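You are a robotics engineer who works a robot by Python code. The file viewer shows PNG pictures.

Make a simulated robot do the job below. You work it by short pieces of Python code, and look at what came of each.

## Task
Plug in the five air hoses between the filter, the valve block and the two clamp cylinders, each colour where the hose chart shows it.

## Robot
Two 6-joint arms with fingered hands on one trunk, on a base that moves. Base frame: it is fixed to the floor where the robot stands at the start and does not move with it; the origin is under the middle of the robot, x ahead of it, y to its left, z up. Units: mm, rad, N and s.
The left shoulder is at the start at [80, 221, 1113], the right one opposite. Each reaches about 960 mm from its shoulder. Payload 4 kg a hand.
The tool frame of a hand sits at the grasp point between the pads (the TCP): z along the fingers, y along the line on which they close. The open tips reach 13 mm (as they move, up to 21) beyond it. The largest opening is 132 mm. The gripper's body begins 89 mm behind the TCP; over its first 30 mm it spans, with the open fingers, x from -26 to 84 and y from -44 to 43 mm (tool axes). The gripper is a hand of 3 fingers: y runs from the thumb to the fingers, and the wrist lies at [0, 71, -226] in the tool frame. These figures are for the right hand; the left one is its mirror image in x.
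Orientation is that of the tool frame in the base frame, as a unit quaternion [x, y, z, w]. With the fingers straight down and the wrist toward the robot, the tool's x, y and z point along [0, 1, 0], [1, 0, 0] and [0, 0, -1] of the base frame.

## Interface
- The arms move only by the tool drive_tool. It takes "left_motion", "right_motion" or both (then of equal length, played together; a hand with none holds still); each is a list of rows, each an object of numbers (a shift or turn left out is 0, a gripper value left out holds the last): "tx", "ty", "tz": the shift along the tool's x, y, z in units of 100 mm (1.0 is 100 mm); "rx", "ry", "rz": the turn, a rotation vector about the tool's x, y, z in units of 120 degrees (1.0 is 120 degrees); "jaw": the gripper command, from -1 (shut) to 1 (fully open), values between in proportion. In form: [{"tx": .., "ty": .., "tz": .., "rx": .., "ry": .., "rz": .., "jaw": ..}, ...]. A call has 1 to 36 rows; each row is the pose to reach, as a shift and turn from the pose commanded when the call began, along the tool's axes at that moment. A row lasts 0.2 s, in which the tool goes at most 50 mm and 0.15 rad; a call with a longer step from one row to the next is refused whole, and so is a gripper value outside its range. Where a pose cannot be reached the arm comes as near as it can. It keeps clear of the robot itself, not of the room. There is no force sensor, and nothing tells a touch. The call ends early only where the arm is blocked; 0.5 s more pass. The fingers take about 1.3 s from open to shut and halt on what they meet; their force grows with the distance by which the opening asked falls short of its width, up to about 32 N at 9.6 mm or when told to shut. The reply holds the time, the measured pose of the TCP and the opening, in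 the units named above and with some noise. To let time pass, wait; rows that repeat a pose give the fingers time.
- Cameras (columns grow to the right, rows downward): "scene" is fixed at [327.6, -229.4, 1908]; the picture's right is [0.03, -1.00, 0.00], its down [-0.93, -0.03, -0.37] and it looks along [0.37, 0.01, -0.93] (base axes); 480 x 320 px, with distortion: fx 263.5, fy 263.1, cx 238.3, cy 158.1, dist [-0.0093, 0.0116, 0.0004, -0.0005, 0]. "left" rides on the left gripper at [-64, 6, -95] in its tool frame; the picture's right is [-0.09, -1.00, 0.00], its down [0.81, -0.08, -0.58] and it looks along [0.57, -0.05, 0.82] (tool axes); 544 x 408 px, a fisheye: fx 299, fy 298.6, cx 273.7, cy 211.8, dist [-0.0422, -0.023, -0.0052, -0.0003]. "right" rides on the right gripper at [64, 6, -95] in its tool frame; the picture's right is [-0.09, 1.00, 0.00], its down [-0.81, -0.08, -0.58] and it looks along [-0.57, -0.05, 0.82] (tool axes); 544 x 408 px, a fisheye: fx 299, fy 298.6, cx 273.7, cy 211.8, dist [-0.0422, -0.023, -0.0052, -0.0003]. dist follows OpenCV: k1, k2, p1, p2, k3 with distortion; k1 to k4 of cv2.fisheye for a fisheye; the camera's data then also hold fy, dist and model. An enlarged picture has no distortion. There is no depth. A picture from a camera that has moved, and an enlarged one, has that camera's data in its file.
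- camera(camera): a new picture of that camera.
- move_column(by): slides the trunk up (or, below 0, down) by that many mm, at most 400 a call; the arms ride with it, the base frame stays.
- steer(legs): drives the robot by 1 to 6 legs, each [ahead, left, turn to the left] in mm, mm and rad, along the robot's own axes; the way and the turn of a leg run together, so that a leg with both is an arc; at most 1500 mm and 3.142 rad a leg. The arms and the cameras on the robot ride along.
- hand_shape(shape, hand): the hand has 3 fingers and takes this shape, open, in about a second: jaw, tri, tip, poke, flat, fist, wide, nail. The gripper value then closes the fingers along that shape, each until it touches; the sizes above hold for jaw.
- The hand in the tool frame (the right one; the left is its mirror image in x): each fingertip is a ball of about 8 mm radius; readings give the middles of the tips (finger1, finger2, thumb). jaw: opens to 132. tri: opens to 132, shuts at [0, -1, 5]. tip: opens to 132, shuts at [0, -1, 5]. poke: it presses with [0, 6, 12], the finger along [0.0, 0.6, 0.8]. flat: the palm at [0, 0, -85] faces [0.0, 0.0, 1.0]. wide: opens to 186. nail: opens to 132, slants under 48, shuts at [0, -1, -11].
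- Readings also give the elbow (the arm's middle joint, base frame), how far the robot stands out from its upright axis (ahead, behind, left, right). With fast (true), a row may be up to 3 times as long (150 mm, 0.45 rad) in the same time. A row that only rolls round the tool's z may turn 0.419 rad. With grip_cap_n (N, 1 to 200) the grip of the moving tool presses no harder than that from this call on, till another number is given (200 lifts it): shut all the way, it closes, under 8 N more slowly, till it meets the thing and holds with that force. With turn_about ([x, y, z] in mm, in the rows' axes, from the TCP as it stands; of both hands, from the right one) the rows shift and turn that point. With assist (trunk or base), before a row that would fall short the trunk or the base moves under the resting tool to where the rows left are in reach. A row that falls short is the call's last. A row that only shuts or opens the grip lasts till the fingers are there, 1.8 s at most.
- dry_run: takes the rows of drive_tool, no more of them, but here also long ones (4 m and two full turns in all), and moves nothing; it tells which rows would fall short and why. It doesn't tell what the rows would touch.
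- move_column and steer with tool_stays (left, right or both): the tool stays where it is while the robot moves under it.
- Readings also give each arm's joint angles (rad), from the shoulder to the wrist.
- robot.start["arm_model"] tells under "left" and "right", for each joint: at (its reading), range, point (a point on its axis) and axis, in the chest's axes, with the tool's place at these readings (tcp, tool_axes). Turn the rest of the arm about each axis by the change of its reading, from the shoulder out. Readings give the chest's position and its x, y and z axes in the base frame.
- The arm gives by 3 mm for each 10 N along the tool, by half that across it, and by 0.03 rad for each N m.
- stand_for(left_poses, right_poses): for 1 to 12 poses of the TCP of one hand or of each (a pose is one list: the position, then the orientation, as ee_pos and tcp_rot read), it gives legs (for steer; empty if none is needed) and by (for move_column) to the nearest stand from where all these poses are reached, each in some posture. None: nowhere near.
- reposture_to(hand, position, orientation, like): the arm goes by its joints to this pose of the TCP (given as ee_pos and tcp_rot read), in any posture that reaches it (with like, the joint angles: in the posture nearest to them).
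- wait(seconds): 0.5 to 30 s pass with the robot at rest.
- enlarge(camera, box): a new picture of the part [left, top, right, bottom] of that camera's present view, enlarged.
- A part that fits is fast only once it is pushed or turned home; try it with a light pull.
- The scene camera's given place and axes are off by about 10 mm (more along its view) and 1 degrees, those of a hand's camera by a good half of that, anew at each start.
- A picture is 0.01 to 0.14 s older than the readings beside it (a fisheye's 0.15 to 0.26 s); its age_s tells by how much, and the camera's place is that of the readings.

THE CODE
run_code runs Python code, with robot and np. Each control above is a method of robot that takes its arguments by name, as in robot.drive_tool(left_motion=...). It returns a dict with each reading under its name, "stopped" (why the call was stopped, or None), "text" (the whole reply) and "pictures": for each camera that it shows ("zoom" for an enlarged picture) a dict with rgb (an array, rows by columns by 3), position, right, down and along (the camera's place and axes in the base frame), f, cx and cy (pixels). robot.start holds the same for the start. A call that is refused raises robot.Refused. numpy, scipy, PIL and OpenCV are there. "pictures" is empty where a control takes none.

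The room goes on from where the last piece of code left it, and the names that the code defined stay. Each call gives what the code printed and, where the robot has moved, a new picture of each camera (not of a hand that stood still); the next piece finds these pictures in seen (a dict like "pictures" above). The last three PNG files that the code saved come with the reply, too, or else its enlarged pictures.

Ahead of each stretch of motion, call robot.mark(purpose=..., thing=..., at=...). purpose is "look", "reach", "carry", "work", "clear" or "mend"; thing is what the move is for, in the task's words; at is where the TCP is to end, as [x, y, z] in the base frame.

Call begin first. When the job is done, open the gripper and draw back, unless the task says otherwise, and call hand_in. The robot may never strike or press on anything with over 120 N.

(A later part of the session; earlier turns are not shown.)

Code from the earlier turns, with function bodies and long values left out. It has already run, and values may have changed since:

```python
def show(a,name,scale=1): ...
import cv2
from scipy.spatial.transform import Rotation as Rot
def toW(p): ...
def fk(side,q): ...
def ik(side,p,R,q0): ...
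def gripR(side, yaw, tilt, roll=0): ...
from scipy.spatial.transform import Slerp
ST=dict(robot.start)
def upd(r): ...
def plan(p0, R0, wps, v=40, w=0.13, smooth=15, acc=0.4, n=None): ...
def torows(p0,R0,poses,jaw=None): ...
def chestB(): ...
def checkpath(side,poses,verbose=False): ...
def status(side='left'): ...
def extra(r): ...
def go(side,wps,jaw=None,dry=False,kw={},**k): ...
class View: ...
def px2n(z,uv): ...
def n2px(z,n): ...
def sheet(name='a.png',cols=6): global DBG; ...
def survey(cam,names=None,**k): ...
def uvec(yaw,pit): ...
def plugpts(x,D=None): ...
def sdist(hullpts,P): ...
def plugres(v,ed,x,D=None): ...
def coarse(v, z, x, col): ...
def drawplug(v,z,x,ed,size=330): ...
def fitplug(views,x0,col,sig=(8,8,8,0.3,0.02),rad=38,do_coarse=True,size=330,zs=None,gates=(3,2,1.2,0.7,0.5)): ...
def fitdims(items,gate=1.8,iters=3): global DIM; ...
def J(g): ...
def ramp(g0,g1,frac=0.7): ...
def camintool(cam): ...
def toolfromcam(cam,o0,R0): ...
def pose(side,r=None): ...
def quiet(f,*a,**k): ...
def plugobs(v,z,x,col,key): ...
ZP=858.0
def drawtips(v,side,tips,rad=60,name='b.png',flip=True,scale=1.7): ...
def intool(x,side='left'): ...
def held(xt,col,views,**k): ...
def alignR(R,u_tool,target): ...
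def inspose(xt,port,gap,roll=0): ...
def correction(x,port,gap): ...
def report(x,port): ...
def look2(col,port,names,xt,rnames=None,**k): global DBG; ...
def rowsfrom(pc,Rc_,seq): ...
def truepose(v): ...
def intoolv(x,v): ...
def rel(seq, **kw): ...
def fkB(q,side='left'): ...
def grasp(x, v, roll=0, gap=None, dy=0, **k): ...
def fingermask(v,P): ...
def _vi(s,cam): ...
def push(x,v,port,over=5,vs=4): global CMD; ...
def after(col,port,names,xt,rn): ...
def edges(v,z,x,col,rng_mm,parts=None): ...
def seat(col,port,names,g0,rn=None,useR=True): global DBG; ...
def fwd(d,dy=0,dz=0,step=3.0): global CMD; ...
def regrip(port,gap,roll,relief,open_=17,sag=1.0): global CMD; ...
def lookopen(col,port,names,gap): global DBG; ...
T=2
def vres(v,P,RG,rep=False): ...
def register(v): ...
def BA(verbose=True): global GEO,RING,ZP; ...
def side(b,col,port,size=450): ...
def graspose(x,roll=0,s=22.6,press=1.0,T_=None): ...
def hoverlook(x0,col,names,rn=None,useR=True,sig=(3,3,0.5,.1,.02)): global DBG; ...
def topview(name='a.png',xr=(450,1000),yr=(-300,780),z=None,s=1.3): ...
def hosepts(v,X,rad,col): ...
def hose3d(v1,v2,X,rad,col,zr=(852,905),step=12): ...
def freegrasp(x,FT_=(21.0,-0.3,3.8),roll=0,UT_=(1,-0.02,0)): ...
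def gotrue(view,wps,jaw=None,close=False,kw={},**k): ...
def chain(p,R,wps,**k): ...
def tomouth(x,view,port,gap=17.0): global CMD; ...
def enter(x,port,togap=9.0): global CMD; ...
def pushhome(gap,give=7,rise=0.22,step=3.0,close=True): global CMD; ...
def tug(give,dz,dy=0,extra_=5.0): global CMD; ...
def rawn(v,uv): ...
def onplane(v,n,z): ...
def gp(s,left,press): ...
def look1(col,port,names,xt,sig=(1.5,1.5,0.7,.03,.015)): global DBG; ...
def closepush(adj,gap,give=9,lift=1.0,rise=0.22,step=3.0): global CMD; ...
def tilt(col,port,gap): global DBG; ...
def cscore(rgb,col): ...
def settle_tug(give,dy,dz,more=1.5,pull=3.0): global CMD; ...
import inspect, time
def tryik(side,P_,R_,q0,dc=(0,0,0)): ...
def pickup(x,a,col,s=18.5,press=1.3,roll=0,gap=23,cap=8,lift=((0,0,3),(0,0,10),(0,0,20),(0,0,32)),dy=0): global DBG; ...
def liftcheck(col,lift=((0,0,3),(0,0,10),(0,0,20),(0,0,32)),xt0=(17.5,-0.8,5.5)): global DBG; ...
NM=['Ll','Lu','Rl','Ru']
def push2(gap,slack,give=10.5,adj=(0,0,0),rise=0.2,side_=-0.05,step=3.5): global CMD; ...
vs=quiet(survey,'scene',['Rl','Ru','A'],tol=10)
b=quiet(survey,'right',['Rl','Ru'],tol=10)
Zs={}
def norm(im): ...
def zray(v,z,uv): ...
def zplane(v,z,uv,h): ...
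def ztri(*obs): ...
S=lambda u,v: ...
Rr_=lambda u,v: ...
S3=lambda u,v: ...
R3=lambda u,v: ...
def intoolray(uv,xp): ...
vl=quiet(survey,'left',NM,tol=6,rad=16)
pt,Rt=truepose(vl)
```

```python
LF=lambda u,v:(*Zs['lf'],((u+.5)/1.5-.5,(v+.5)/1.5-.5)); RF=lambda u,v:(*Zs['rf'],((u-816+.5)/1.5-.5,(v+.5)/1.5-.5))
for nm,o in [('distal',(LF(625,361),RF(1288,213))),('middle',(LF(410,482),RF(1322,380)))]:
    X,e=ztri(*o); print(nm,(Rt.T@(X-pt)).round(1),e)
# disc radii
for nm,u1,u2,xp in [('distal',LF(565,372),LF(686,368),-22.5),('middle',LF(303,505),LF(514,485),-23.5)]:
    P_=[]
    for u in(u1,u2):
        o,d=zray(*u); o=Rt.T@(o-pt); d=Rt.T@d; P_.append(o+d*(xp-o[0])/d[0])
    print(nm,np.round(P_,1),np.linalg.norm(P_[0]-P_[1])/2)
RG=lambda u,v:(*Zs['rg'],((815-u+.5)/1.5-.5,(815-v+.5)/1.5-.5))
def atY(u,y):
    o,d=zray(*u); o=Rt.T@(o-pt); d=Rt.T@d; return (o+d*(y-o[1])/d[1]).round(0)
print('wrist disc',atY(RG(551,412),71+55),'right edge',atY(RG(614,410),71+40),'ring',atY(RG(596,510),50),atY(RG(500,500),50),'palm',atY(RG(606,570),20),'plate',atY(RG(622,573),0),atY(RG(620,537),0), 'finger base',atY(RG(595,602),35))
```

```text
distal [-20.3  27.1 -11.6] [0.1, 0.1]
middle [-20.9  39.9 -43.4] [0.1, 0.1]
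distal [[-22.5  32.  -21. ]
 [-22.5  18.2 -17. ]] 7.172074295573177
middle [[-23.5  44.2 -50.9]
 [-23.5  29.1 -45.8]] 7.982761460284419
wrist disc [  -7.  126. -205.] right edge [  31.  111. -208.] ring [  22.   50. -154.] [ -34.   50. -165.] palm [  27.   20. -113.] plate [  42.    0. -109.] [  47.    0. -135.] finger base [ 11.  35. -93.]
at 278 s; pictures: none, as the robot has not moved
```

```python
def armpts(side,q,dc=(0,0,0)):
    c,Rc=chestB(); return c+np.array(dc)+fk(side,q)[2]@Rc.T
def rakepose(Xt,Yt,zt,roll=-8,T_=0,yaw=-90):
    R=gripR('left',yaw,T_,roll); return np.array([Xt,Yt,zt])-R@np.array([0,-75,4.]),R
def boxdist(P,lo,hi): return np.linalg.norm(np.maximum(np.maximum(np.array(lo)-P,P-np.array(hi)),0),axis=-1)
CL=([838,12.5,1018],[944,42,1046])
for dz in(-146,-170,-200):
    print('trunk',1575+dz)
    for nm,(P_,R_) in [('rake',rakepose(1055,-54,860)),('rake end',rakepose(1028,-54,860)),('pick',(np.array([1013,-56,865.]),gripR('left',-92,T,0))),('A',(np.array([803,449,907.]),gripR('left',3,T,5)))]:
        q,e,mg,el=tryik('left',P_,R_,[-0.4,0.8,0,0.8,0,0,-2],(0,0,dz)); pts=armpts('left',q,(0,0,dz))
        seg=np.linspace(pts[3],pts[5],40)
        print('  ',nm,P_.round(),q,e,mg,'elbow',pts[3].round(),'wrist',pts[5].round(),'fore-clamp %.0f'%boxdist(seg,*CL).min())
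c,Rc=chestB(); print(armpts('left',np.array(ST['left_joint angles'])).round())
```

```text
trunk 1429
   rake [981. -54. 874.] [-0.39  0.86  0.    0.51 -0.26 -0.86 -2.65] 0.0 0.349 elbow [ 638.   65. 1213.] wrist [ 943.  -54. 1108.] fore-clamp 91
   rake end [954. -54. 874.] [-0.41  0.71  0.    0.8  -0.24 -0.99 -2.67] 0.0 0.328 elbow [ 603.   73. 1170.] wrist [ 916.  -57. 1111.] fore-clamp 88
   pick [1013.  -56.  865.] [-0.38  0.89  0.    0.39 -0.31 -0.63 -2.61] 0.0 0.357 elbow [ 645.   65. 1223.] wrist [ 941.  -47. 1088.] fore-clamp 73
   A [803. 449. 907.] [ 0.37  0.29  0.    1.52 -0.72 -1.49 -1.95] 0.0 0.516 elbow [ 483.  231. 1081.] wrist [ 799.  360. 1125.] fore-clamp 317
trunk 1405
   rake [981. -54. 874.] [-0.39  0.81  0.    0.67 -0.23 -0.97 -2.69] 0.0 0.315 elbow [ 627.   69. 1174.] wrist [ 942.  -54. 1106.] fore-clamp 84
   rake end [954. -54. 874.] [-0.41  0.69  0.    0.89 -0.23 -1.07 -2.7 ] 0.0 0.306 elbow [ 598.   75. 1140.] wrist [ 914.  -56. 1106.] fore-clamp 77
   pick [1013.  -56.  865.] [-0.38  0.82  0.    0.61 -0.26 -0.77 -2.68] 0.0 0.325 elbow [ 631.   71. 1177.] wrist [ 942.  -47. 1092.] fore-clamp 72
   A [803. 449. 907.] [ 0.37  0.3   0.    1.58 -0.72 -1.54 -2.  ] 0.0 0.466 elbow [ 486.  233. 1058.] wrist [ 798.  360. 1126.] fore-clamp 316
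trunk 1375
   rake [981. -54. 874.] [-0.39  0.79  0.    0.8  -0.22 -1.07 -2.72] 0.0 0.286 elbow [ 623.   70. 1138.] wrist [ 942.  -54. 1107.] fore-clamp 76
   rake end [954. -54. 874.] [-0.41  0.69  0.    0.99 -0.22 -1.16 -2.72] 0.0 0.283 elbow [ 598.   75. 1110.] wrist [ 916.  -57. 1110.] fore-clamp 73
   pick [1013.  -56.  865.] [-0.38  0.79  0.    0.76 -0.23 -0.88 -2.72] 0.0 0.285 elbow [ 624.   73. 1138.] wrist [ 943.  -48. 1093.] fore-clamp 65
   A [803. 449. 907.] [ 0.37  0.32  0.    1.64 -0.72 -1.6  -2.05] 0.0 0.405 elbow [ 493.  235. 1031.] wrist [ 799.  360. 1126.] fore-clamp 314
[[ 350.  177. 1679.]
 [ 350.  177. 1575.]
 [ 368.  174. 1464.]
 [ 447.  162. 1211.]
 [ 556.  144. 1177.]
 [ 785.  108. 1184.]
 [ 791.  153. 1131.]]
at 278 s; pictures: none, as the robot has not moved
```

```python
G=lambda yaw,T_,roll=0: gripR('left',yaw,T_,roll)
KEY=[((1013,-56,865),G(-92,0)),((1005,-90,930),G(-92,3)),((1000,-160,1100),G(-90,25)),((1000,-175,1400),G(-90,65)),((1000,-180,1620),G(-85,88)),((800,-170,1620),G(-80,90)),((610,-150,1600),G(-88,90)),((700,-70,1520),G(-70,80)),((780,50,1420),G(-40,65)),((800,200,1280),G(0,42)),((750,400,1060),G(15,12)),((750,449,930),G(0,2))]
DZ=-165
def sweep(keys,q,dc,n=6,verbose=True):
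    out=[]
    for (p0,R0),(p1,R1) in zip(keys[:-1],keys[1:]):
        sl=Slerp([0,1],Rot.from_matrix([R0,R1])); worst=9; jump=0
        for t in np.arange(1,n+1)/n:
            P_=np.array(p0)*(1-t)+np.array(p1)*t; c,Rc=chestB(); c=c+dc
            qn,e,mg=ik('left',Rc.T@(P_-c),Rc.T@sl(t).as_matrix(),q); worst=min(worst,mg if e<1e-3 else -e); jump=max(jump,np.abs(qn-q).max()); q=qn
        pts=armpts('left',q,dc)
        if verbose: print(p1,q.round(2),'m %.2f jump %.2f'%(worst,jump),'elb',pts[3].round(),'wr',pts[5].round())
    return q
q=sweep(KEY,np.array([-0.38,0.82,0,0.61,-0.26,-0.77,-2.68]),np.array([0,0,DZ]))
```

```text
(1005, -90, 930) [-0.43  0.79  0.    0.84 -0.24 -0.97 -2.68] m 0.32 jump 0.06 elb [ 619.   61. 1174.] wr [ 935.  -76. 1155.]
(1000, -160, 1100) [-0.41  0.84  0.    1.19  0.06 -1.23 -2.58] m 0.32 jump 0.09 elb [ 631.   60. 1188.] wr [ 929.  -65. 1304.]
(1000, -175, 1400) [-0.27  1.06  0.    1.37  0.56 -1.29 -2.24] m 0.45 jump 0.10 elb [ 685.   92. 1261.] wr [ 929.   29. 1495.]
(1000, -180, 1620) [-0.26  1.31  0.    1.3   0.6  -1.15 -1.88] m 0.73 jump 0.06 elb [ 711.   88. 1351.] wr [ 910.   38. 1628.]
(800, -170, 1620) [-0.4   1.11  0.    2.1   0.32 -1.63 -1.55] m 0.37 jump 0.17 elb [ 677.   46. 1276.] wr [ 691.   40. 1620.]
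(610, -150, 1600) [-0.51  1.1   0.    2.55  0.41 -2.01 -1.37] m -0.05 jump 0.08 elb [ 659.   11. 1273.] wr [ 541.   74. 1590.]
(700, -70, 1520) [-0.25  0.94  0.    2.57  0.39 -2.01 -1.54] m -0.10 jump 0.05 elb [ 666.  103. 1219.] wr [ 583.  122. 1552.]
(780, 50, 1420) [-0.22  0.74  0.    2.57 -0.25 -2.01 -1.91] m -0.20 jump 0.21 elb [ 625.  120. 1159.] wr [ 607.  124. 1502.]
(800, 200, 1280) [-0.21  0.48  0.    2.5  -1.01 -2.01 -2.03] m -0.19 jump 0.26 elb [ 554.  138. 1095.] wr [ 642.  120. 1427.]
(750, 400, 1060) [ 0.35  0.27  0.    2.11 -0.74 -1.97 -2.04] m -0.11 jump 0.11 elb [ 477.  226. 1059.] wr [ 723.  320. 1281.]
(750, 449, 930) [ 0.46  0.2   0.    1.79 -0.59 -1.59 -2.17] m 0.10 jump 0.06 elb [ 451.  229. 1051.] wr [ 742.  378. 1155.]
at 278 s; pictures: none, as the robot has not moved
```

```python
KEY1=[((1013,-56,865),G(-92,0)),((1005,-90,930),G(-92,3)),((1000,-160,1100),G(-90,25)),((1000,-175,1320),G(-88,60)),((990,-180,1460),G(-80,85))]
q1=sweep(KEY1,np.array([-0.38,0.82,0,0.61,-0.26,-0.77,-2.68]),np.array([0,0,DZ]))
for back in(200,250):
    print('back',back)
    KEY2=[((990-back,-180,1625),G(-80,85)),((615,-160,1610),G(-60,90)),((600,-30,1450),G(-20,72)),((585,170,1250),G(20,42)),((750-back,390,1040),G(25,10))]
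    q2=sweep(KEY2,q1,np.array([-back,0,0]))
    KEY3=[((750,390,1040),G(25,10)),((745,449,940),G(3,2,5)),((785,449,907),G(3,2,5))]
    q3=sweep(KEY3,q2,np.array([0,0,0]))
```

```text
(1005, -90, 930) [-0.43  0.79  0.    0.84 -0.24 -0.97 -2.68] m 0.32 jump 0.06 elb [ 619.   61. 1174.] wr [ 935.  -76. 1155.]
(1000, -160, 1100) [-0.41  0.84  0.    1.19  0.06 -1.23 -2.58] m 0.32 jump 0.09 elb [ 631.   60. 1188.] wr [ 929.  -65. 1304.]
(1000, -175, 1320) [-0.29  0.94  0.    1.41  0.48 -1.26 -2.29] m 0.45 jump 0.08 elb [ 663.   90. 1219.] wr [ 923.   18. 1433.]
(990, -180, 1460) [-0.29  0.94  0.    1.59  0.48 -1.09 -1.89] m 0.77 jump 0.07 elb [ 664.   90. 1220.] wr [ 881.   29. 1480.]
back 200
(615, -160, 1610) [-0.56  0.58  0.    2.37 -0.2  -1.38 -1.53] m 0.20 jump 0.16 elb [ 353.   54. 1282.] wr [ 441.    0. 1610.]
(600, -30, 1450) [-0.75  0.25  0.    2.48 -1.05 -1.61 -1.41] m 0.06 jump 0.15 elb [ 247.   91. 1221.] wr [ 374.  -23. 1520.]
(585, 170, 1250) [-0.39  0.08  0.    2.26 -1.14 -2.01 -1.28] m -0.01 jump 0.09 elb [ 214.  152. 1205.] wr [ 466.   53. 1417.]
(550, 390, 1040) [ 0.31  0.1   0.    1.74 -0.72 -1.72 -1.55] m 0.03 jump 0.15 elb [ 223.  201. 1206.] wr [ 544.  309. 1262.]
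(745, 449, 940) [ 0.42  0.14  0.    1.39 -0.75 -1.25 -1.8 ] m 0.37 jump 0.08 elb [ 433.  216. 1209.] wr [ 742.  359. 1158.]
(785, 449, 907) [ 0.38  0.28  0.    1.11 -0.79 -1.17 -1.67] m 0.77 jump 0.05 elb [ 478.  231. 1225.] wr [ 782.  359. 1125.]
back 250
(615, -160, 1610) [-0.5   0.62  0.    2.23 -0.13 -1.28 -1.53] m 0.34 jump 0.13 elb [ 322.   62. 1293.] wr [ 441.    0. 1610.]
(600, -30, 1450) [-0.65  0.32  0.    2.36 -0.96 -1.55 -1.39] m 0.19 jump 0.14 elb [ 224.   87. 1231.] wr [ 374.  -23. 1520.]
(585, 170, 1250) [-0.35  0.2   0.    2.12 -1.1  -1.97 -1.26] m 0.04 jump 0.09 elb [ 204.  142. 1215.] wr [ 467.   52. 1418.]
(500, 390, 1040) [ 0.31  0.1   0.    1.74 -0.72 -1.72 -1.55] m 0.06 jump 0.13 elb [ 173.  201. 1206.] wr [ 494.  309. 1262.]
(745, 449, 940) [ 0.42  0.14  0.    1.39 -0.75 -1.25 -1.8 ] m 0.37 jump 0.08 elb [ 433.  216. 1209.] wr [ 742.  359. 1158.]
(785, 449, 907) [ 0.38  0.28  0.    1.11 -0.79 -1.17 -1.67] m 0.77 jump 0.05 elb [ 478.  231. 1225.] wr [ 782.  359. 1125.]
at 278 s; pictures: none, as the robot has not moved
```

```python
pL,RL=pose('left'); pR,RR=pose('right')
Prk,Rrk=rakepose(1055,-54,860)
wL=[(pL+[-5,0,26],RL,14),(np.array([778,160,1020.]),G(-5,2),28),(np.array([770,50,1115.]),G(-52,1,-4),36),(np.array([810,-70,1165.]),Rrk,36)]
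psL=plan(pL,RL,wL,smooth=10,w=0.14); print(len(psL),checkpath('left',psL))
RRn=Rot.from_euler('z',-8,degrees=True).as_matrix()@RR
psR=plan(pR,RR,[(pR+[0,0,110],RRn)],n=len(psL)); print(checkpath('right',psR))
n=len(psL)
rowsL=torows(pL,RL,psL,[None]*6+list(np.linspace(J(24),1,n-6))); rowsR=torows(pR,RR,psR)
print(robot.dry_run(left_motion=rowsL,right_motion=rowsR)['text'][:400])
```

```text
17 (np.float64(0.22615473980389877), array([-0.548,  0.399,  0.   ,  1.746, -0.271, -1.648, -2.701]))
(np.float64(0.12549538044716702), array([ 0.469, -0.292,  0.   ,  2.423,  0.236, -1.274, -2.569]))
every row is in reach
left fingertips at the last pose, as now bent (base frame): [[594.0, -533.0, 1160.0], [577.0, -551.0, 1161.0], [603.0, -556.0, 1161.0]]
right fingertips at the last pose, as now bent (base frame): [[348.0, -617.0, 1160.0], [367.0, -615.0, 1174.0], [380.0, -763.0, 1167.0]]
at 278 s; pictures: scene
```

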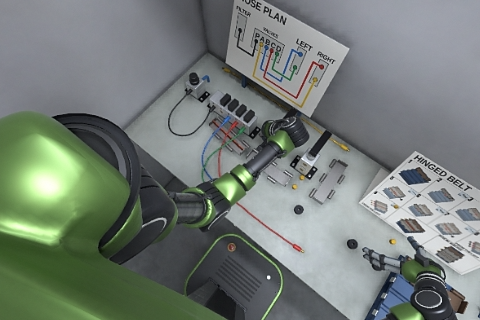

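```python
robot.mark(purpose='clear',thing='blue hose plug in LEFT',at=list(map(float,toW([795,178,985]))))
r=rel([([0,0,0],J(24))])
pL,RL=pose('left'); pR,RR=pose('right')
wL[0]=(pL+[-4,0,26],RL,14)
psL=plan(pL,RL,wL,smooth=10,w=0.14); n=len(psL)
psR=plan(pR,RR,[(pR+[0,0,110],RRn)],n=n)
rowsL=torows(pL,RL,psL,[None]*6+list(np.linspace(J(24),1,n-6))); rowsR=torows(pR,RR,psR)
robot.mark(purpose='reach',thing='right plug of the yellow hose',at=list(map(float,toW(Prk))))
r=upd(robot.drive_tool(left_motion=rowsL,right_motion=rowsR)); status(); status('right'); extra(r)
if not r['stopped']:
    r=upd(robot.move_column(by=-165)); status(); status('right'); extra(r); print(chestB()[0])
time.sleep(0.8)
A=robot.camera(camera='left')['pictures']['left']['rgb']; B=robot.camera(camera='right')['pictures']['right']['rgb']
show(np.hstack([A[::-1,::-1],B[::-1,::-1]]),'b.png',1.6)
vs=topview('a.png')
```

```text
t 279.3 left B [799.1 178.6 956.1] gap 23.7 q [-0.176  0.155  0.     1.443 -0.702 -1.614 -1.518] stopped None
left joints allow a turn about the tool's z of: [1.396, -0.698]
 moved [-2.48  0.18 -1.07] [[-11.7, 20.1, 5.9], [11.1, 20.7, 4.8], [-0.2, -22.1, 3.7]]
t 283.4 left B [ 808.9  -72.4 1164.1] gap 131.0 q [-0.555  0.393  0.     1.759 -0.279 -1.653 -2.697] stopped None
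t 283.4 right B [ 711.5 -322.6 1170.1] gap 132.0 q [ 0.469 -0.298  0.     2.433  0.237 -1.278 -2.571] stopped None
left joints allow a turn about the tool's z of: [0.349, -0.873] | right joints allow a turn about the tool's z of: [1.047, -0.349]
t 285.9 left B [ 808.5  -72.9 1000.9] gap 131.9 q [-0.557  0.391  0.     1.759 -0.279 -1.649 -2.695] stopped None
t 285.9 right B [ 711.3 -323.1 1007.6] gap 132.0 q [ 0.471 -0.3    0.     2.433  0.239 -1.276 -2.573] stopped None
[ 278.085  -47.24  1412.   ]
at 286 s; pictures: scene, right, left, b.png, a.png
```

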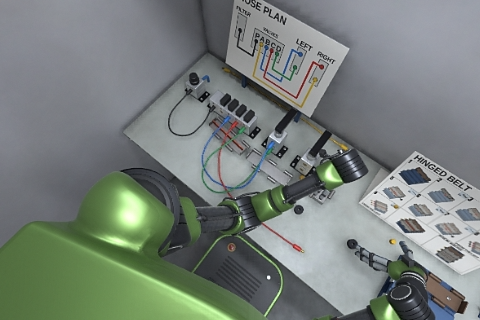

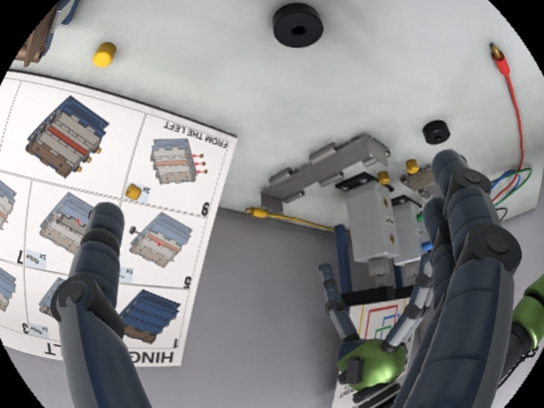

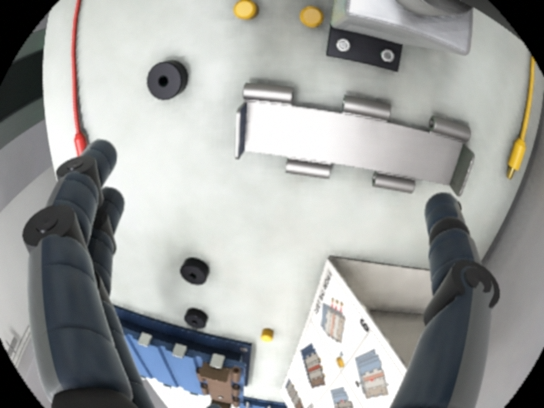

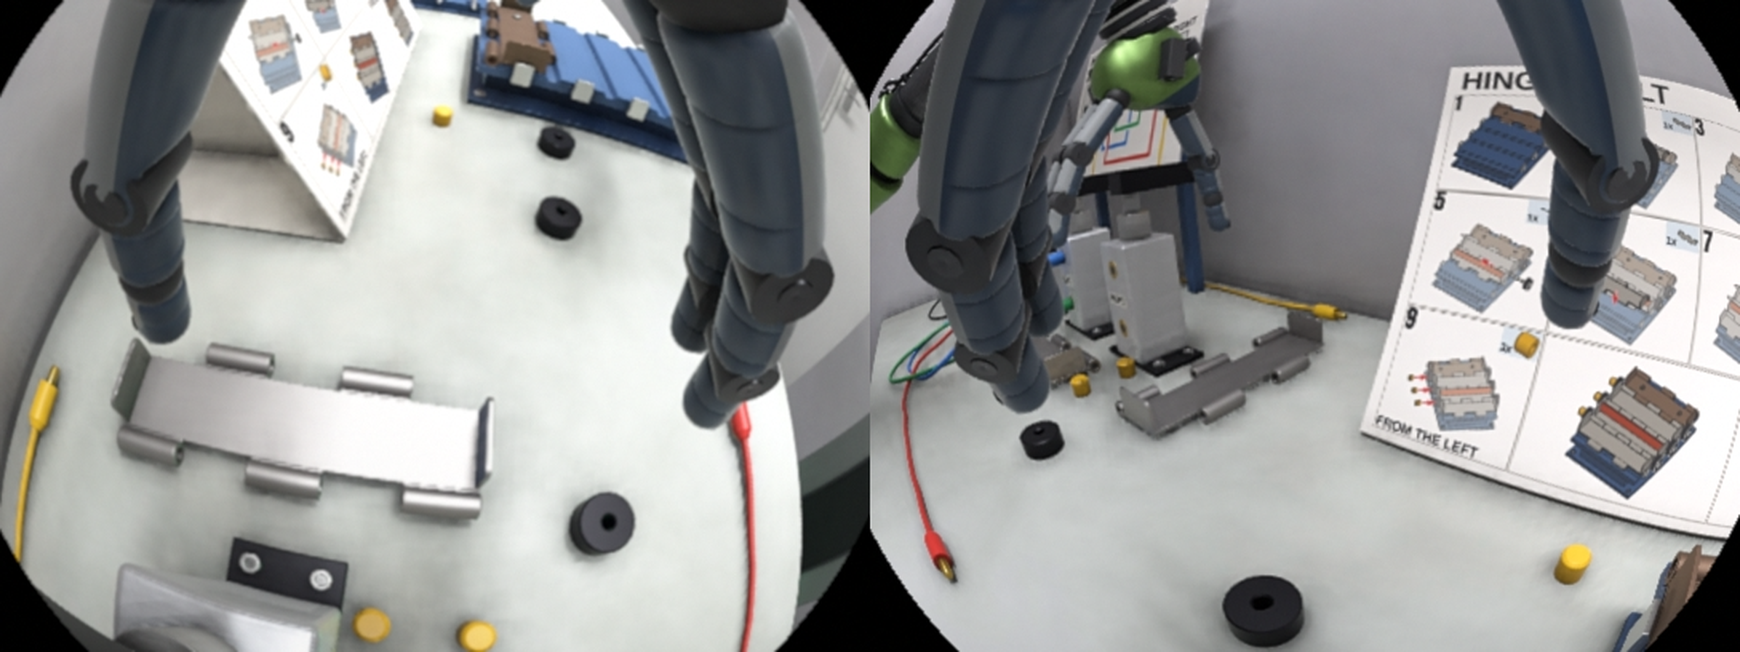

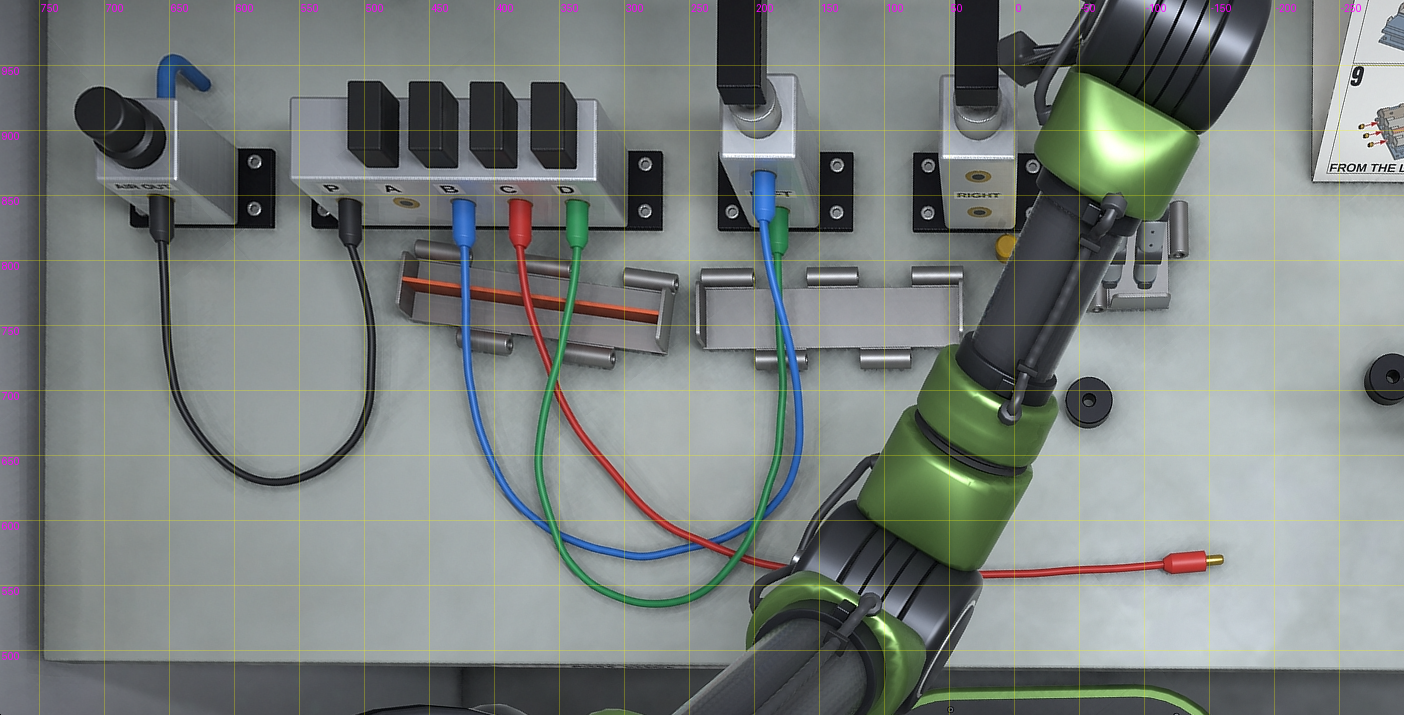

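```python
Prk,Rrk=rakepose(1052.5,-58,860)
wps=[(np.array([966,-70,992.]),Rrk,36),(Prk+[0,0,40],Rrk,18)]
p,R=pose('left'); ps,q=chain(p,R,wps,smooth=10)
r=go('left',wps,smooth=10)
time.sleep(0.9)
a=View('left'); b=quiet(survey,'right',NM,tol=10); register(b); DBG=[]
A=a.pic['rgb']; B=b.pic['rgb']
show(np.hstack([A[::-1,::-1],B[::-1,::-1]]),'b.png',1.6)
x,e=fitplug([a],np.r_[1036.2,-74.1,ZP,-np.pi/2,0],'yellow',size=500,sig=(5,5,1,.1,.01)); print(intoolv(x,a)); sheet('a.png',cols=1)
z=b.zoom(np.array([990,-50,990.]),150); show(z['rgb'][::-1,::-1],'c.png',1.6)
```

```text
11 0.26 [-0.395  0.781  0.     0.826 -0.22  -1.092 -2.714]
t 288.6 left B [978.6 -56.8 912.9] gap 131.9 q [-0.396  0.773  0.     0.845 -0.225 -1.103 -2.714] stopped None
left joints allow a turn about the tool's z of: [0.175, -0.698]
 rows 11 err [-0.1  1.2 -1.5] rot [0.004 0.001 0.   ]
 reg right ['Ll', 'Rl', 'Ru'] [-0.32  0.48  0.04] [-1.3 -0.9  0.6] cost 0.6
yellow face [1035.3   -71.21  858.83] yaw -90.5 pitch 0.3 sd [0.13 0.18 0.35] [0.2 0.5] n [146] rms [0.31]
(array([ 14.643, -63.676,  45.472]), array([ 1.   ,  0.01 , -0.008]))
at 289 s; pictures: scene, left, b.png, a.png, c.png
```

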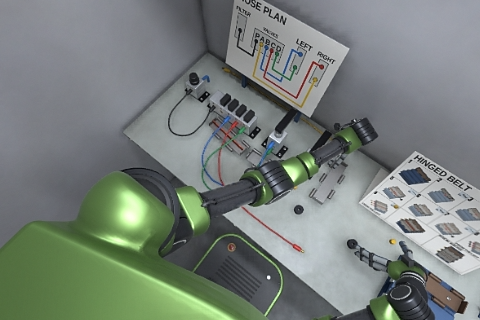

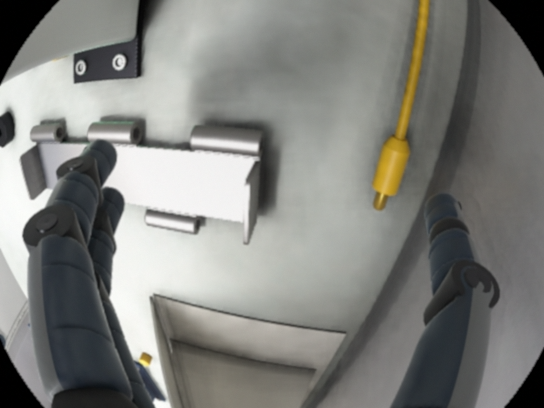

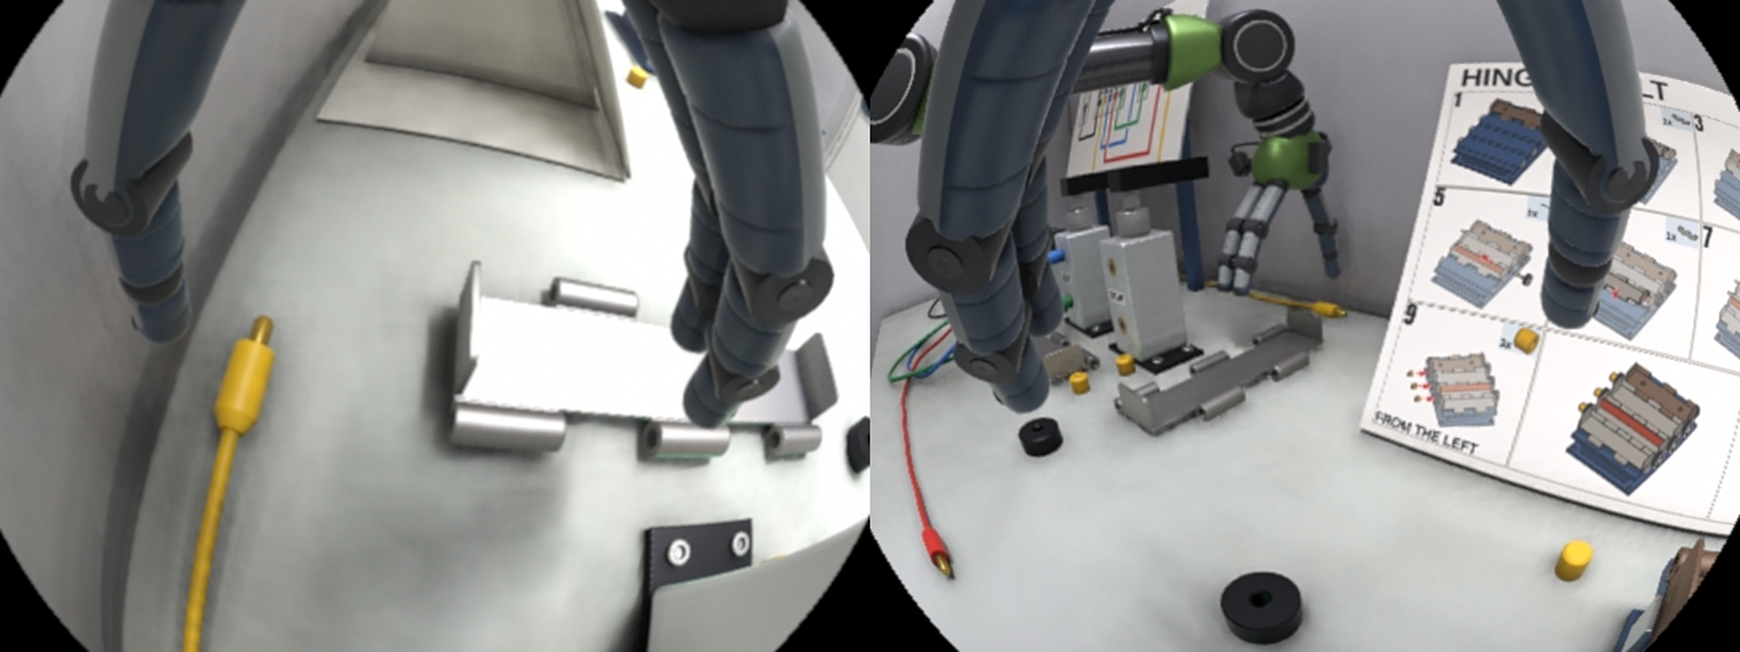

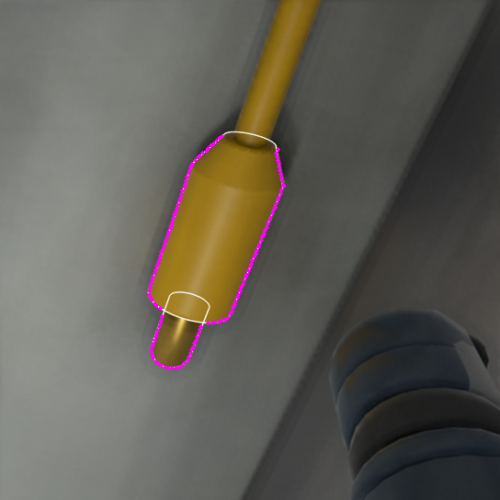

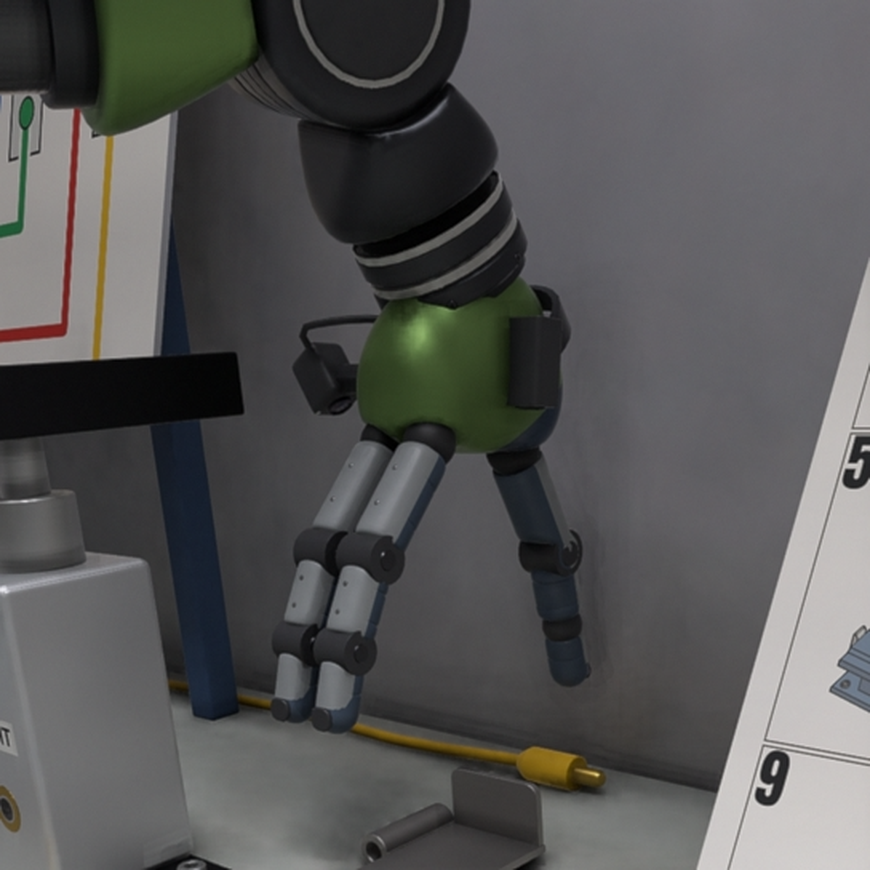

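```python
P0,R0_=rakepose(1054.2,-57,860.3,roll=-9.5); P1,_=rakepose(1026.5,-55,860.0,roll=-9.5)
robot.mark(purpose='work',thing='draw the yellow plug off the wall with the thumb',at=list(map(float,toW(P1))))
p,R=pose('left')
wps=[(P0+[0,0,20],R0_,12),(P0,R0_,7),(P1,R0_,5)]
ps,q=chain(p,R,wps,smooth=1.5)
r=go('left',wps,smooth=1.5)
time.sleep(0.8)
a=View('left'); b=quiet(survey,'right',NM,tol=10); register(b); DBG=[]
z=b.zoom(np.array([990,-50,960.]),150); show(z['rgb'][::-1,::-1],'c.png',1.6)
x,e=fitplug([a],np.r_[1009,-70,ZP,np.radians(-97),0],'yellow',size=500,sig=(6,5,1,.2,.01)); print(intoolv(x,a)); sheet('a.png',cols=1)
```

```text
12 0.289 [-0.402  0.709  0.     0.849 -0.217 -1.069 -2.7  ]
t 291.3 left B [955.  -55.8 876.4] gap 131.9 q [-0.405  0.7    0.     0.873 -0.22  -1.077 -2.7  ] stopped None
left joints allow a turn about the tool's z of: [0.175, -0.698]
 rows 12 err [ 1.8 -0.8  0.1] rot [-0.002 -0.004  0.   ]
 reg right ['Ll', 'Rl', 'Ru'] [-0.3   0.5   0.03] [-1.3 -0.9  0.6] cost 0.7
yellow face [1009.42  -70.27  861.11] yaw -98.7 pitch 0.3 sd [0.15 0.27 0.35] [0.3 0.5] n [97] rms [0.6]
(array([ 14.454, -56.207,   6.383]), array([0.989, 0.15 , 0.022]))
at 291 s; pictures: scene, left, c.png, a.png
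```

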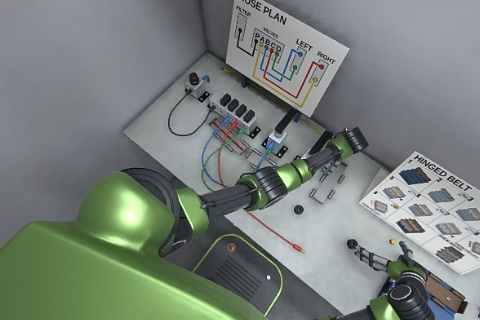

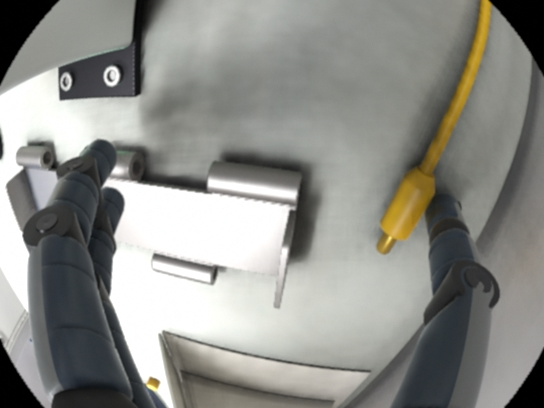

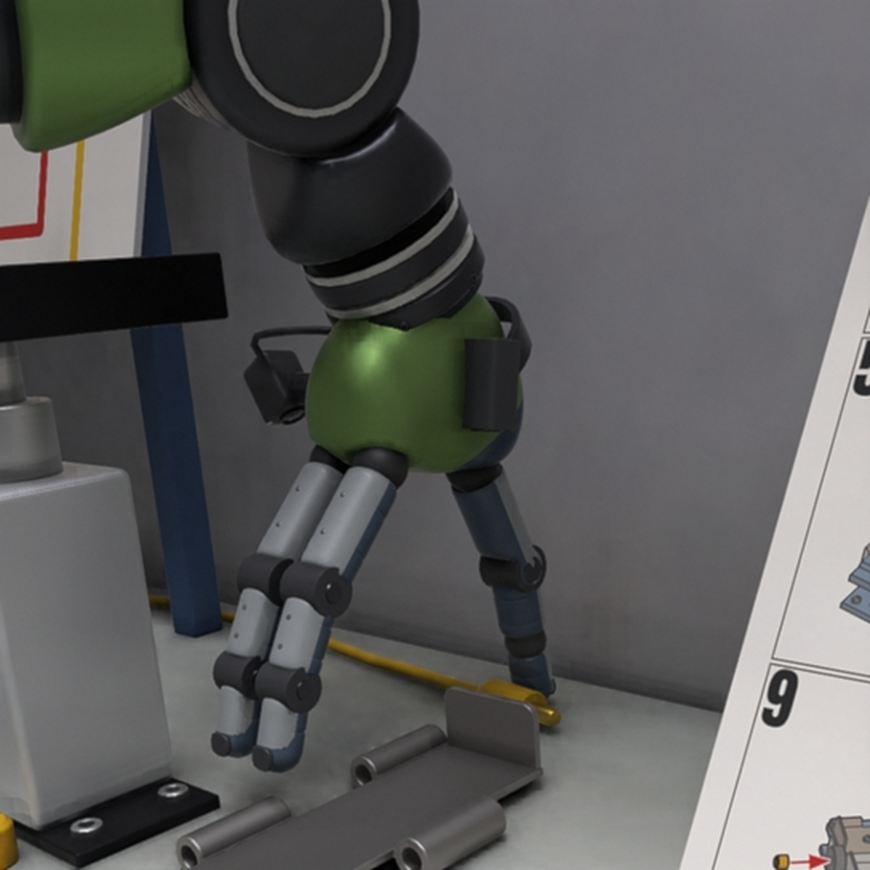

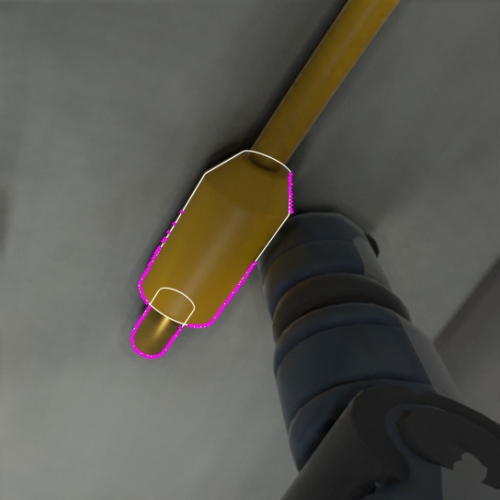

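```python
xy=x.copy(); xy[2]=ZP; xy[4]=0
pg,Rg=graspose(xy,0,s=18,press=1.3,T_=0); print(pg)
robot.mark(purpose='reach',thing='right plug of the yellow hose',at=list(map(float,toW(pg))))
p,R=pose('left')
Rm=Slerp([0,1],Rot.from_matrix([R,Rg]))(0.3).as_matrix()
wps=[(p+[4,0,30],Rm,10),(pg+[-2,0,39],Rg,8)]
ps,q=chain(p,R,wps,smooth=5); n=len(ps)
jw=[None,None]+list(np.linspace(J(110),J(24),n-4))+[J(24)]*2
for (P_,R_),j in zip(ps,jw): print(P_.round(),None if j is None else round((j+1)*66))
r=go('left',wps,jaw=jw,smooth=5)
time.sleep(0.9)
a=View('left'); b=quiet(survey,'right',NM,tol=10); register(b); DBG=[]
z=b.zoom(np.array([990,-50,960.]),150); show(z['rgb'][::-1,::-1],'c.png',1.6)
x,e=fitplug([a],xy,'yellow',size=500,sig=(4,4,3,.1,.01)); print(intoolv(x,a))
x2,e=fitplug([a],xy,'yellow',size=500,sig=(4,4,0.02,.1,.01)); print(intoolv(x2,a)); sheet('a.png',cols=2)
```

```text
[1011.739  -52.416  864.806]
12 0.121 [-0.371  0.759  0.     0.814 -0.165 -0.892 -2.881]
[955. -56. 879.] None
[956. -56. 885.] None
[957. -56. 894.] 110
[959. -56. 903.] 98
[966. -55. 906.] 85
[973. -55. 906.] 73
[981. -54. 905.] 61
[988. -54. 905.] 49
[996. -53. 905.] 36
[1003.  -53.  904.] 24
[1008.  -53.  904.] 24
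[1010.  -52.  904.] 24
t 294.3 left B [1008.3  -53.3  904.1] gap 23.3 q [-0.374  0.75   0.     0.834 -0.162 -0.904 -2.887] stopped None
left joints allow a turn about the tool's z of: [0.0, -0.873]
 rows 12 err [-1.4 -0.9  0.3] rot [-0.002  0.004 -0.005]
 reg right ['Ll', 'Rl', 'Ru'] [-0.34  0.48  0.05] [-1.2 -1.   0.6] cost 0.7
yellow face [1013.02  -71.26  862.92] yaw -97.7 pitch 0.4 sd [0.04 0.32 0.52] [0.2 0.5] n [108] rms [0.44]
(array([16.913, -7.629, 41.206]), array([ 1.   , -0.022, -0.004]))
yellow face [1012.94  -73.67  859.11] yaw -97.2 pitch 0.8 sd [0.05 0.1  0.02] [0.1 0.5] n [107] rms [0.67]
(array([19.298, -7.945, 45.025]), array([ 0.999, -0.03 , -0.012]))
at 294 s; pictures: scene, left, c.png, a.png
```

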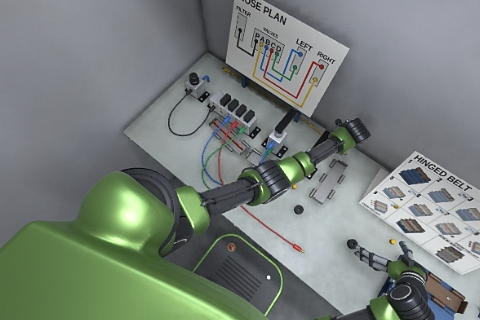

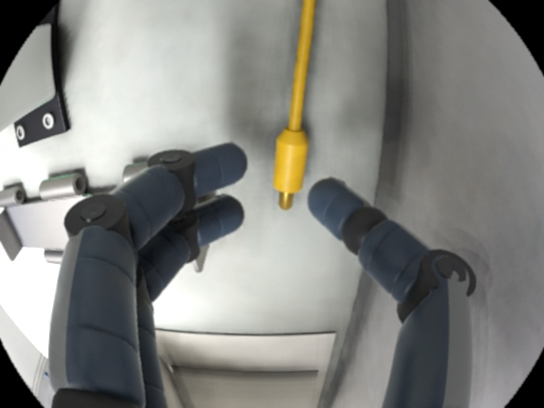

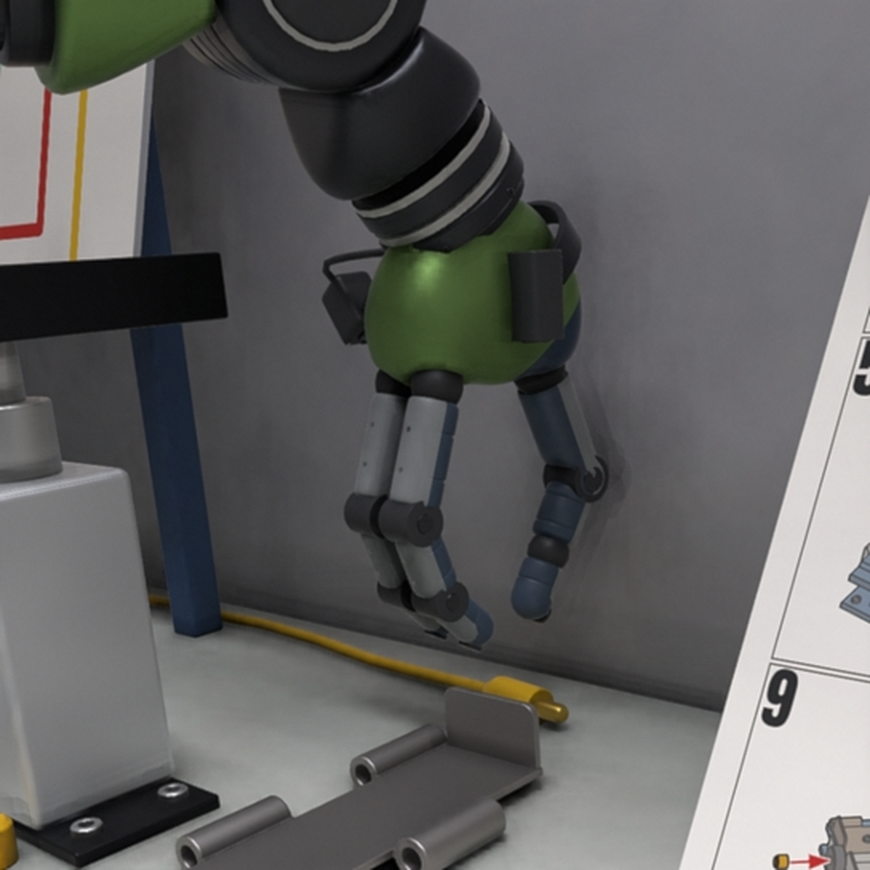

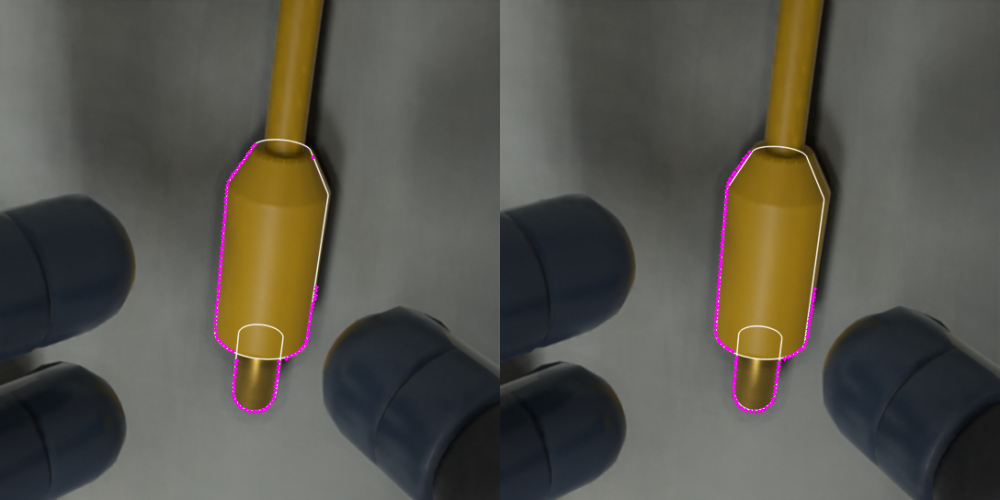

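```python
DBG=[]
xb,e=fitplug([b],np.r_[1013,-73,ZP,np.radians(-97.5),0],'yellow',size=500,sig=(4,4,0.05,.05,.005))
x3,e=fitplug([a],np.r_[x[:3],x[3],0],'yellow',size=500,sig=(4,4,4,.1,.005),do_coarse=False,rad=30); print(intoolv(x3,a))
sheet('a.png',cols=2)
p,R=pose('left'); tips=np.array(ST['left_fingertips']); print(tips)
z=b.zoom(p+[0,0,-18],45); d=z['rgb'].copy(); d=cv2.resize(d,None,fx=2,fy=2,interpolation=cv2.INTER_CUBIC); o,_=b.pose()
for t in tips:
    c=p+R@t; u=n2px(z,b.nrm(c))*2+0.5; rr=8/np.linalg.norm(c-o)*z['f']*2/ (((c-o)@b.pose()[1][:,2])/np.linalg.norm(c-o))**1.5
    cv2.circle(d,(int(round(u[0])),int(round(u[1]))),int(round(rr)),(255,0,255),1)
show(d[::-1,::-1],'b.png')
print(chestB())
```

```text
yellow face [1016.28  -70.76  859.11] yaw -98.5 pitch -0.3 sd [0.28 0.3  0.05] [0.8 0.3] n [73] rms [0.28]
yellow face [1013.04  -71.09  863.32] yaw -97.7 pitch 0.1 sd [0.04 0.22 0.36] [0.1 0.3] n [133] rms [0.39]
(array([16.743, -7.619, 40.805]), array([ 1.   , -0.022,  0.   ]))
[[-11.5  19.5   5.1]
 [ 11.5  20.4   5.6]
 [ -0.3 -20.8   4. ]]
(array([ 278.523,  -47.155, 1411.9  ]), array([[ 1.   , -0.018,  0.002],
       [ 0.018,  1.   , -0.001],
       [-0.002,  0.001,  1.   ]]))
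at 294 s; pictures: a.png, b.png
```

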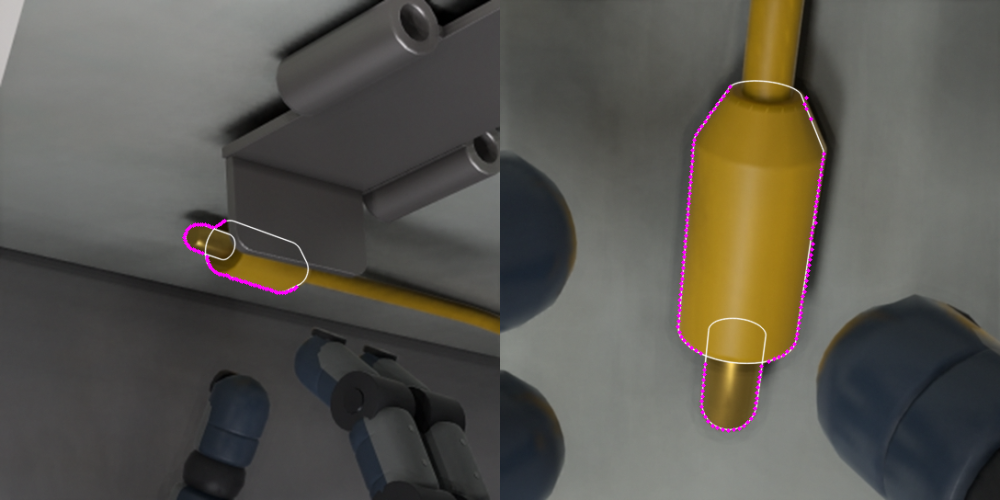

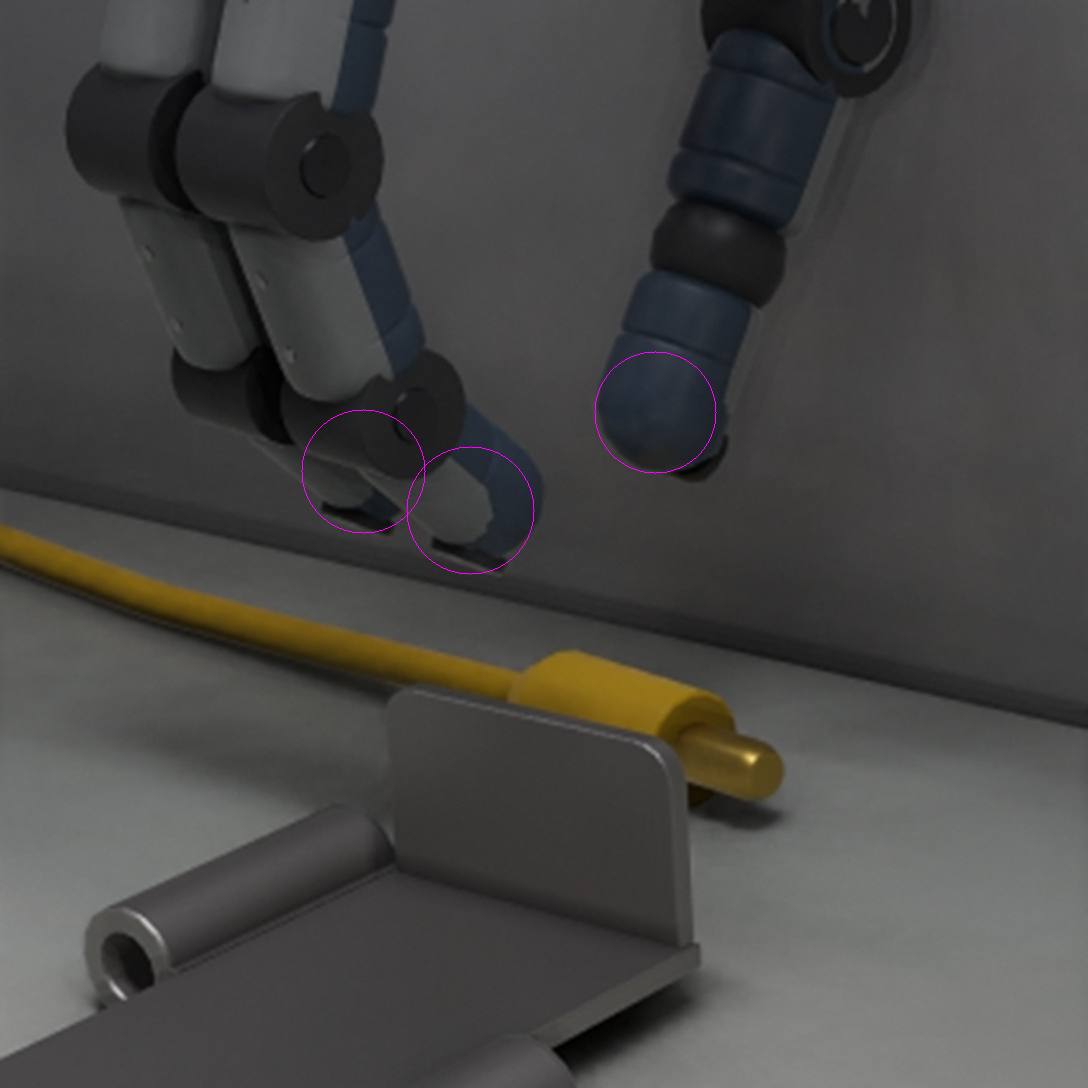

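```python
DBG=[]
x,e=fitplug([a,b],np.r_[1013,-72.5,ZP,np.radians(-97.5),0],'yellow',size=500,sig=(4,4,1,.05,.005),do_coarse=False); print(intoolv(x,a))
xx=x.copy(); xx[2]=859.0; xx[4]=0; xx[:2]=(x[:2]+x2[:2])/2
pg,Rg=graspose(xx,1.5,s=17.5,press=1.5,T_=1); pg=pg+Rg[:,1]*0.7; print(pg)
r=gotrue(a,[(pg+[0,0,16],Rg),(pg,Rg,6)],jaw=J(21.5),close=True,kw=dict(grip_cap_n=8),v=12,w=0.06,smooth=3)
time.sleep(0.5)
b=quiet(survey,'right',NM,tol=10); quiet(register,b)
z=b.zoom(np.array([1000,-50,900.]),80); show(z['rgb'][::-1,::-1],'c.png',1.6)
```

```text
yellow face [1012.99  -72.76  860.67] yaw -97.3 pitch -0.1 sd [0.05 0.11 0.11] [0.1 0.2] n [106, 72] rms [0.69, 0.72]
(array([18.389, -7.842, 43.46 ]), array([ 1.   , -0.029,  0.004]))
[1013.917  -55.567  865.211]
t 297.4 left B [1014.1  -54.8  863.3] gap 11.3 q [-0.375  0.785  0.     0.649 -0.215 -0.733 -2.8  ] stopped None
left joints allow a turn about the tool's z of: [0.0, -0.524]
[[-12.3, 13.9, 5.3], [11.5, 13.6, 5.9], [-0.3, -13.6, 4.1]] 8
at 297 s; pictures: scene, left, c.png
```

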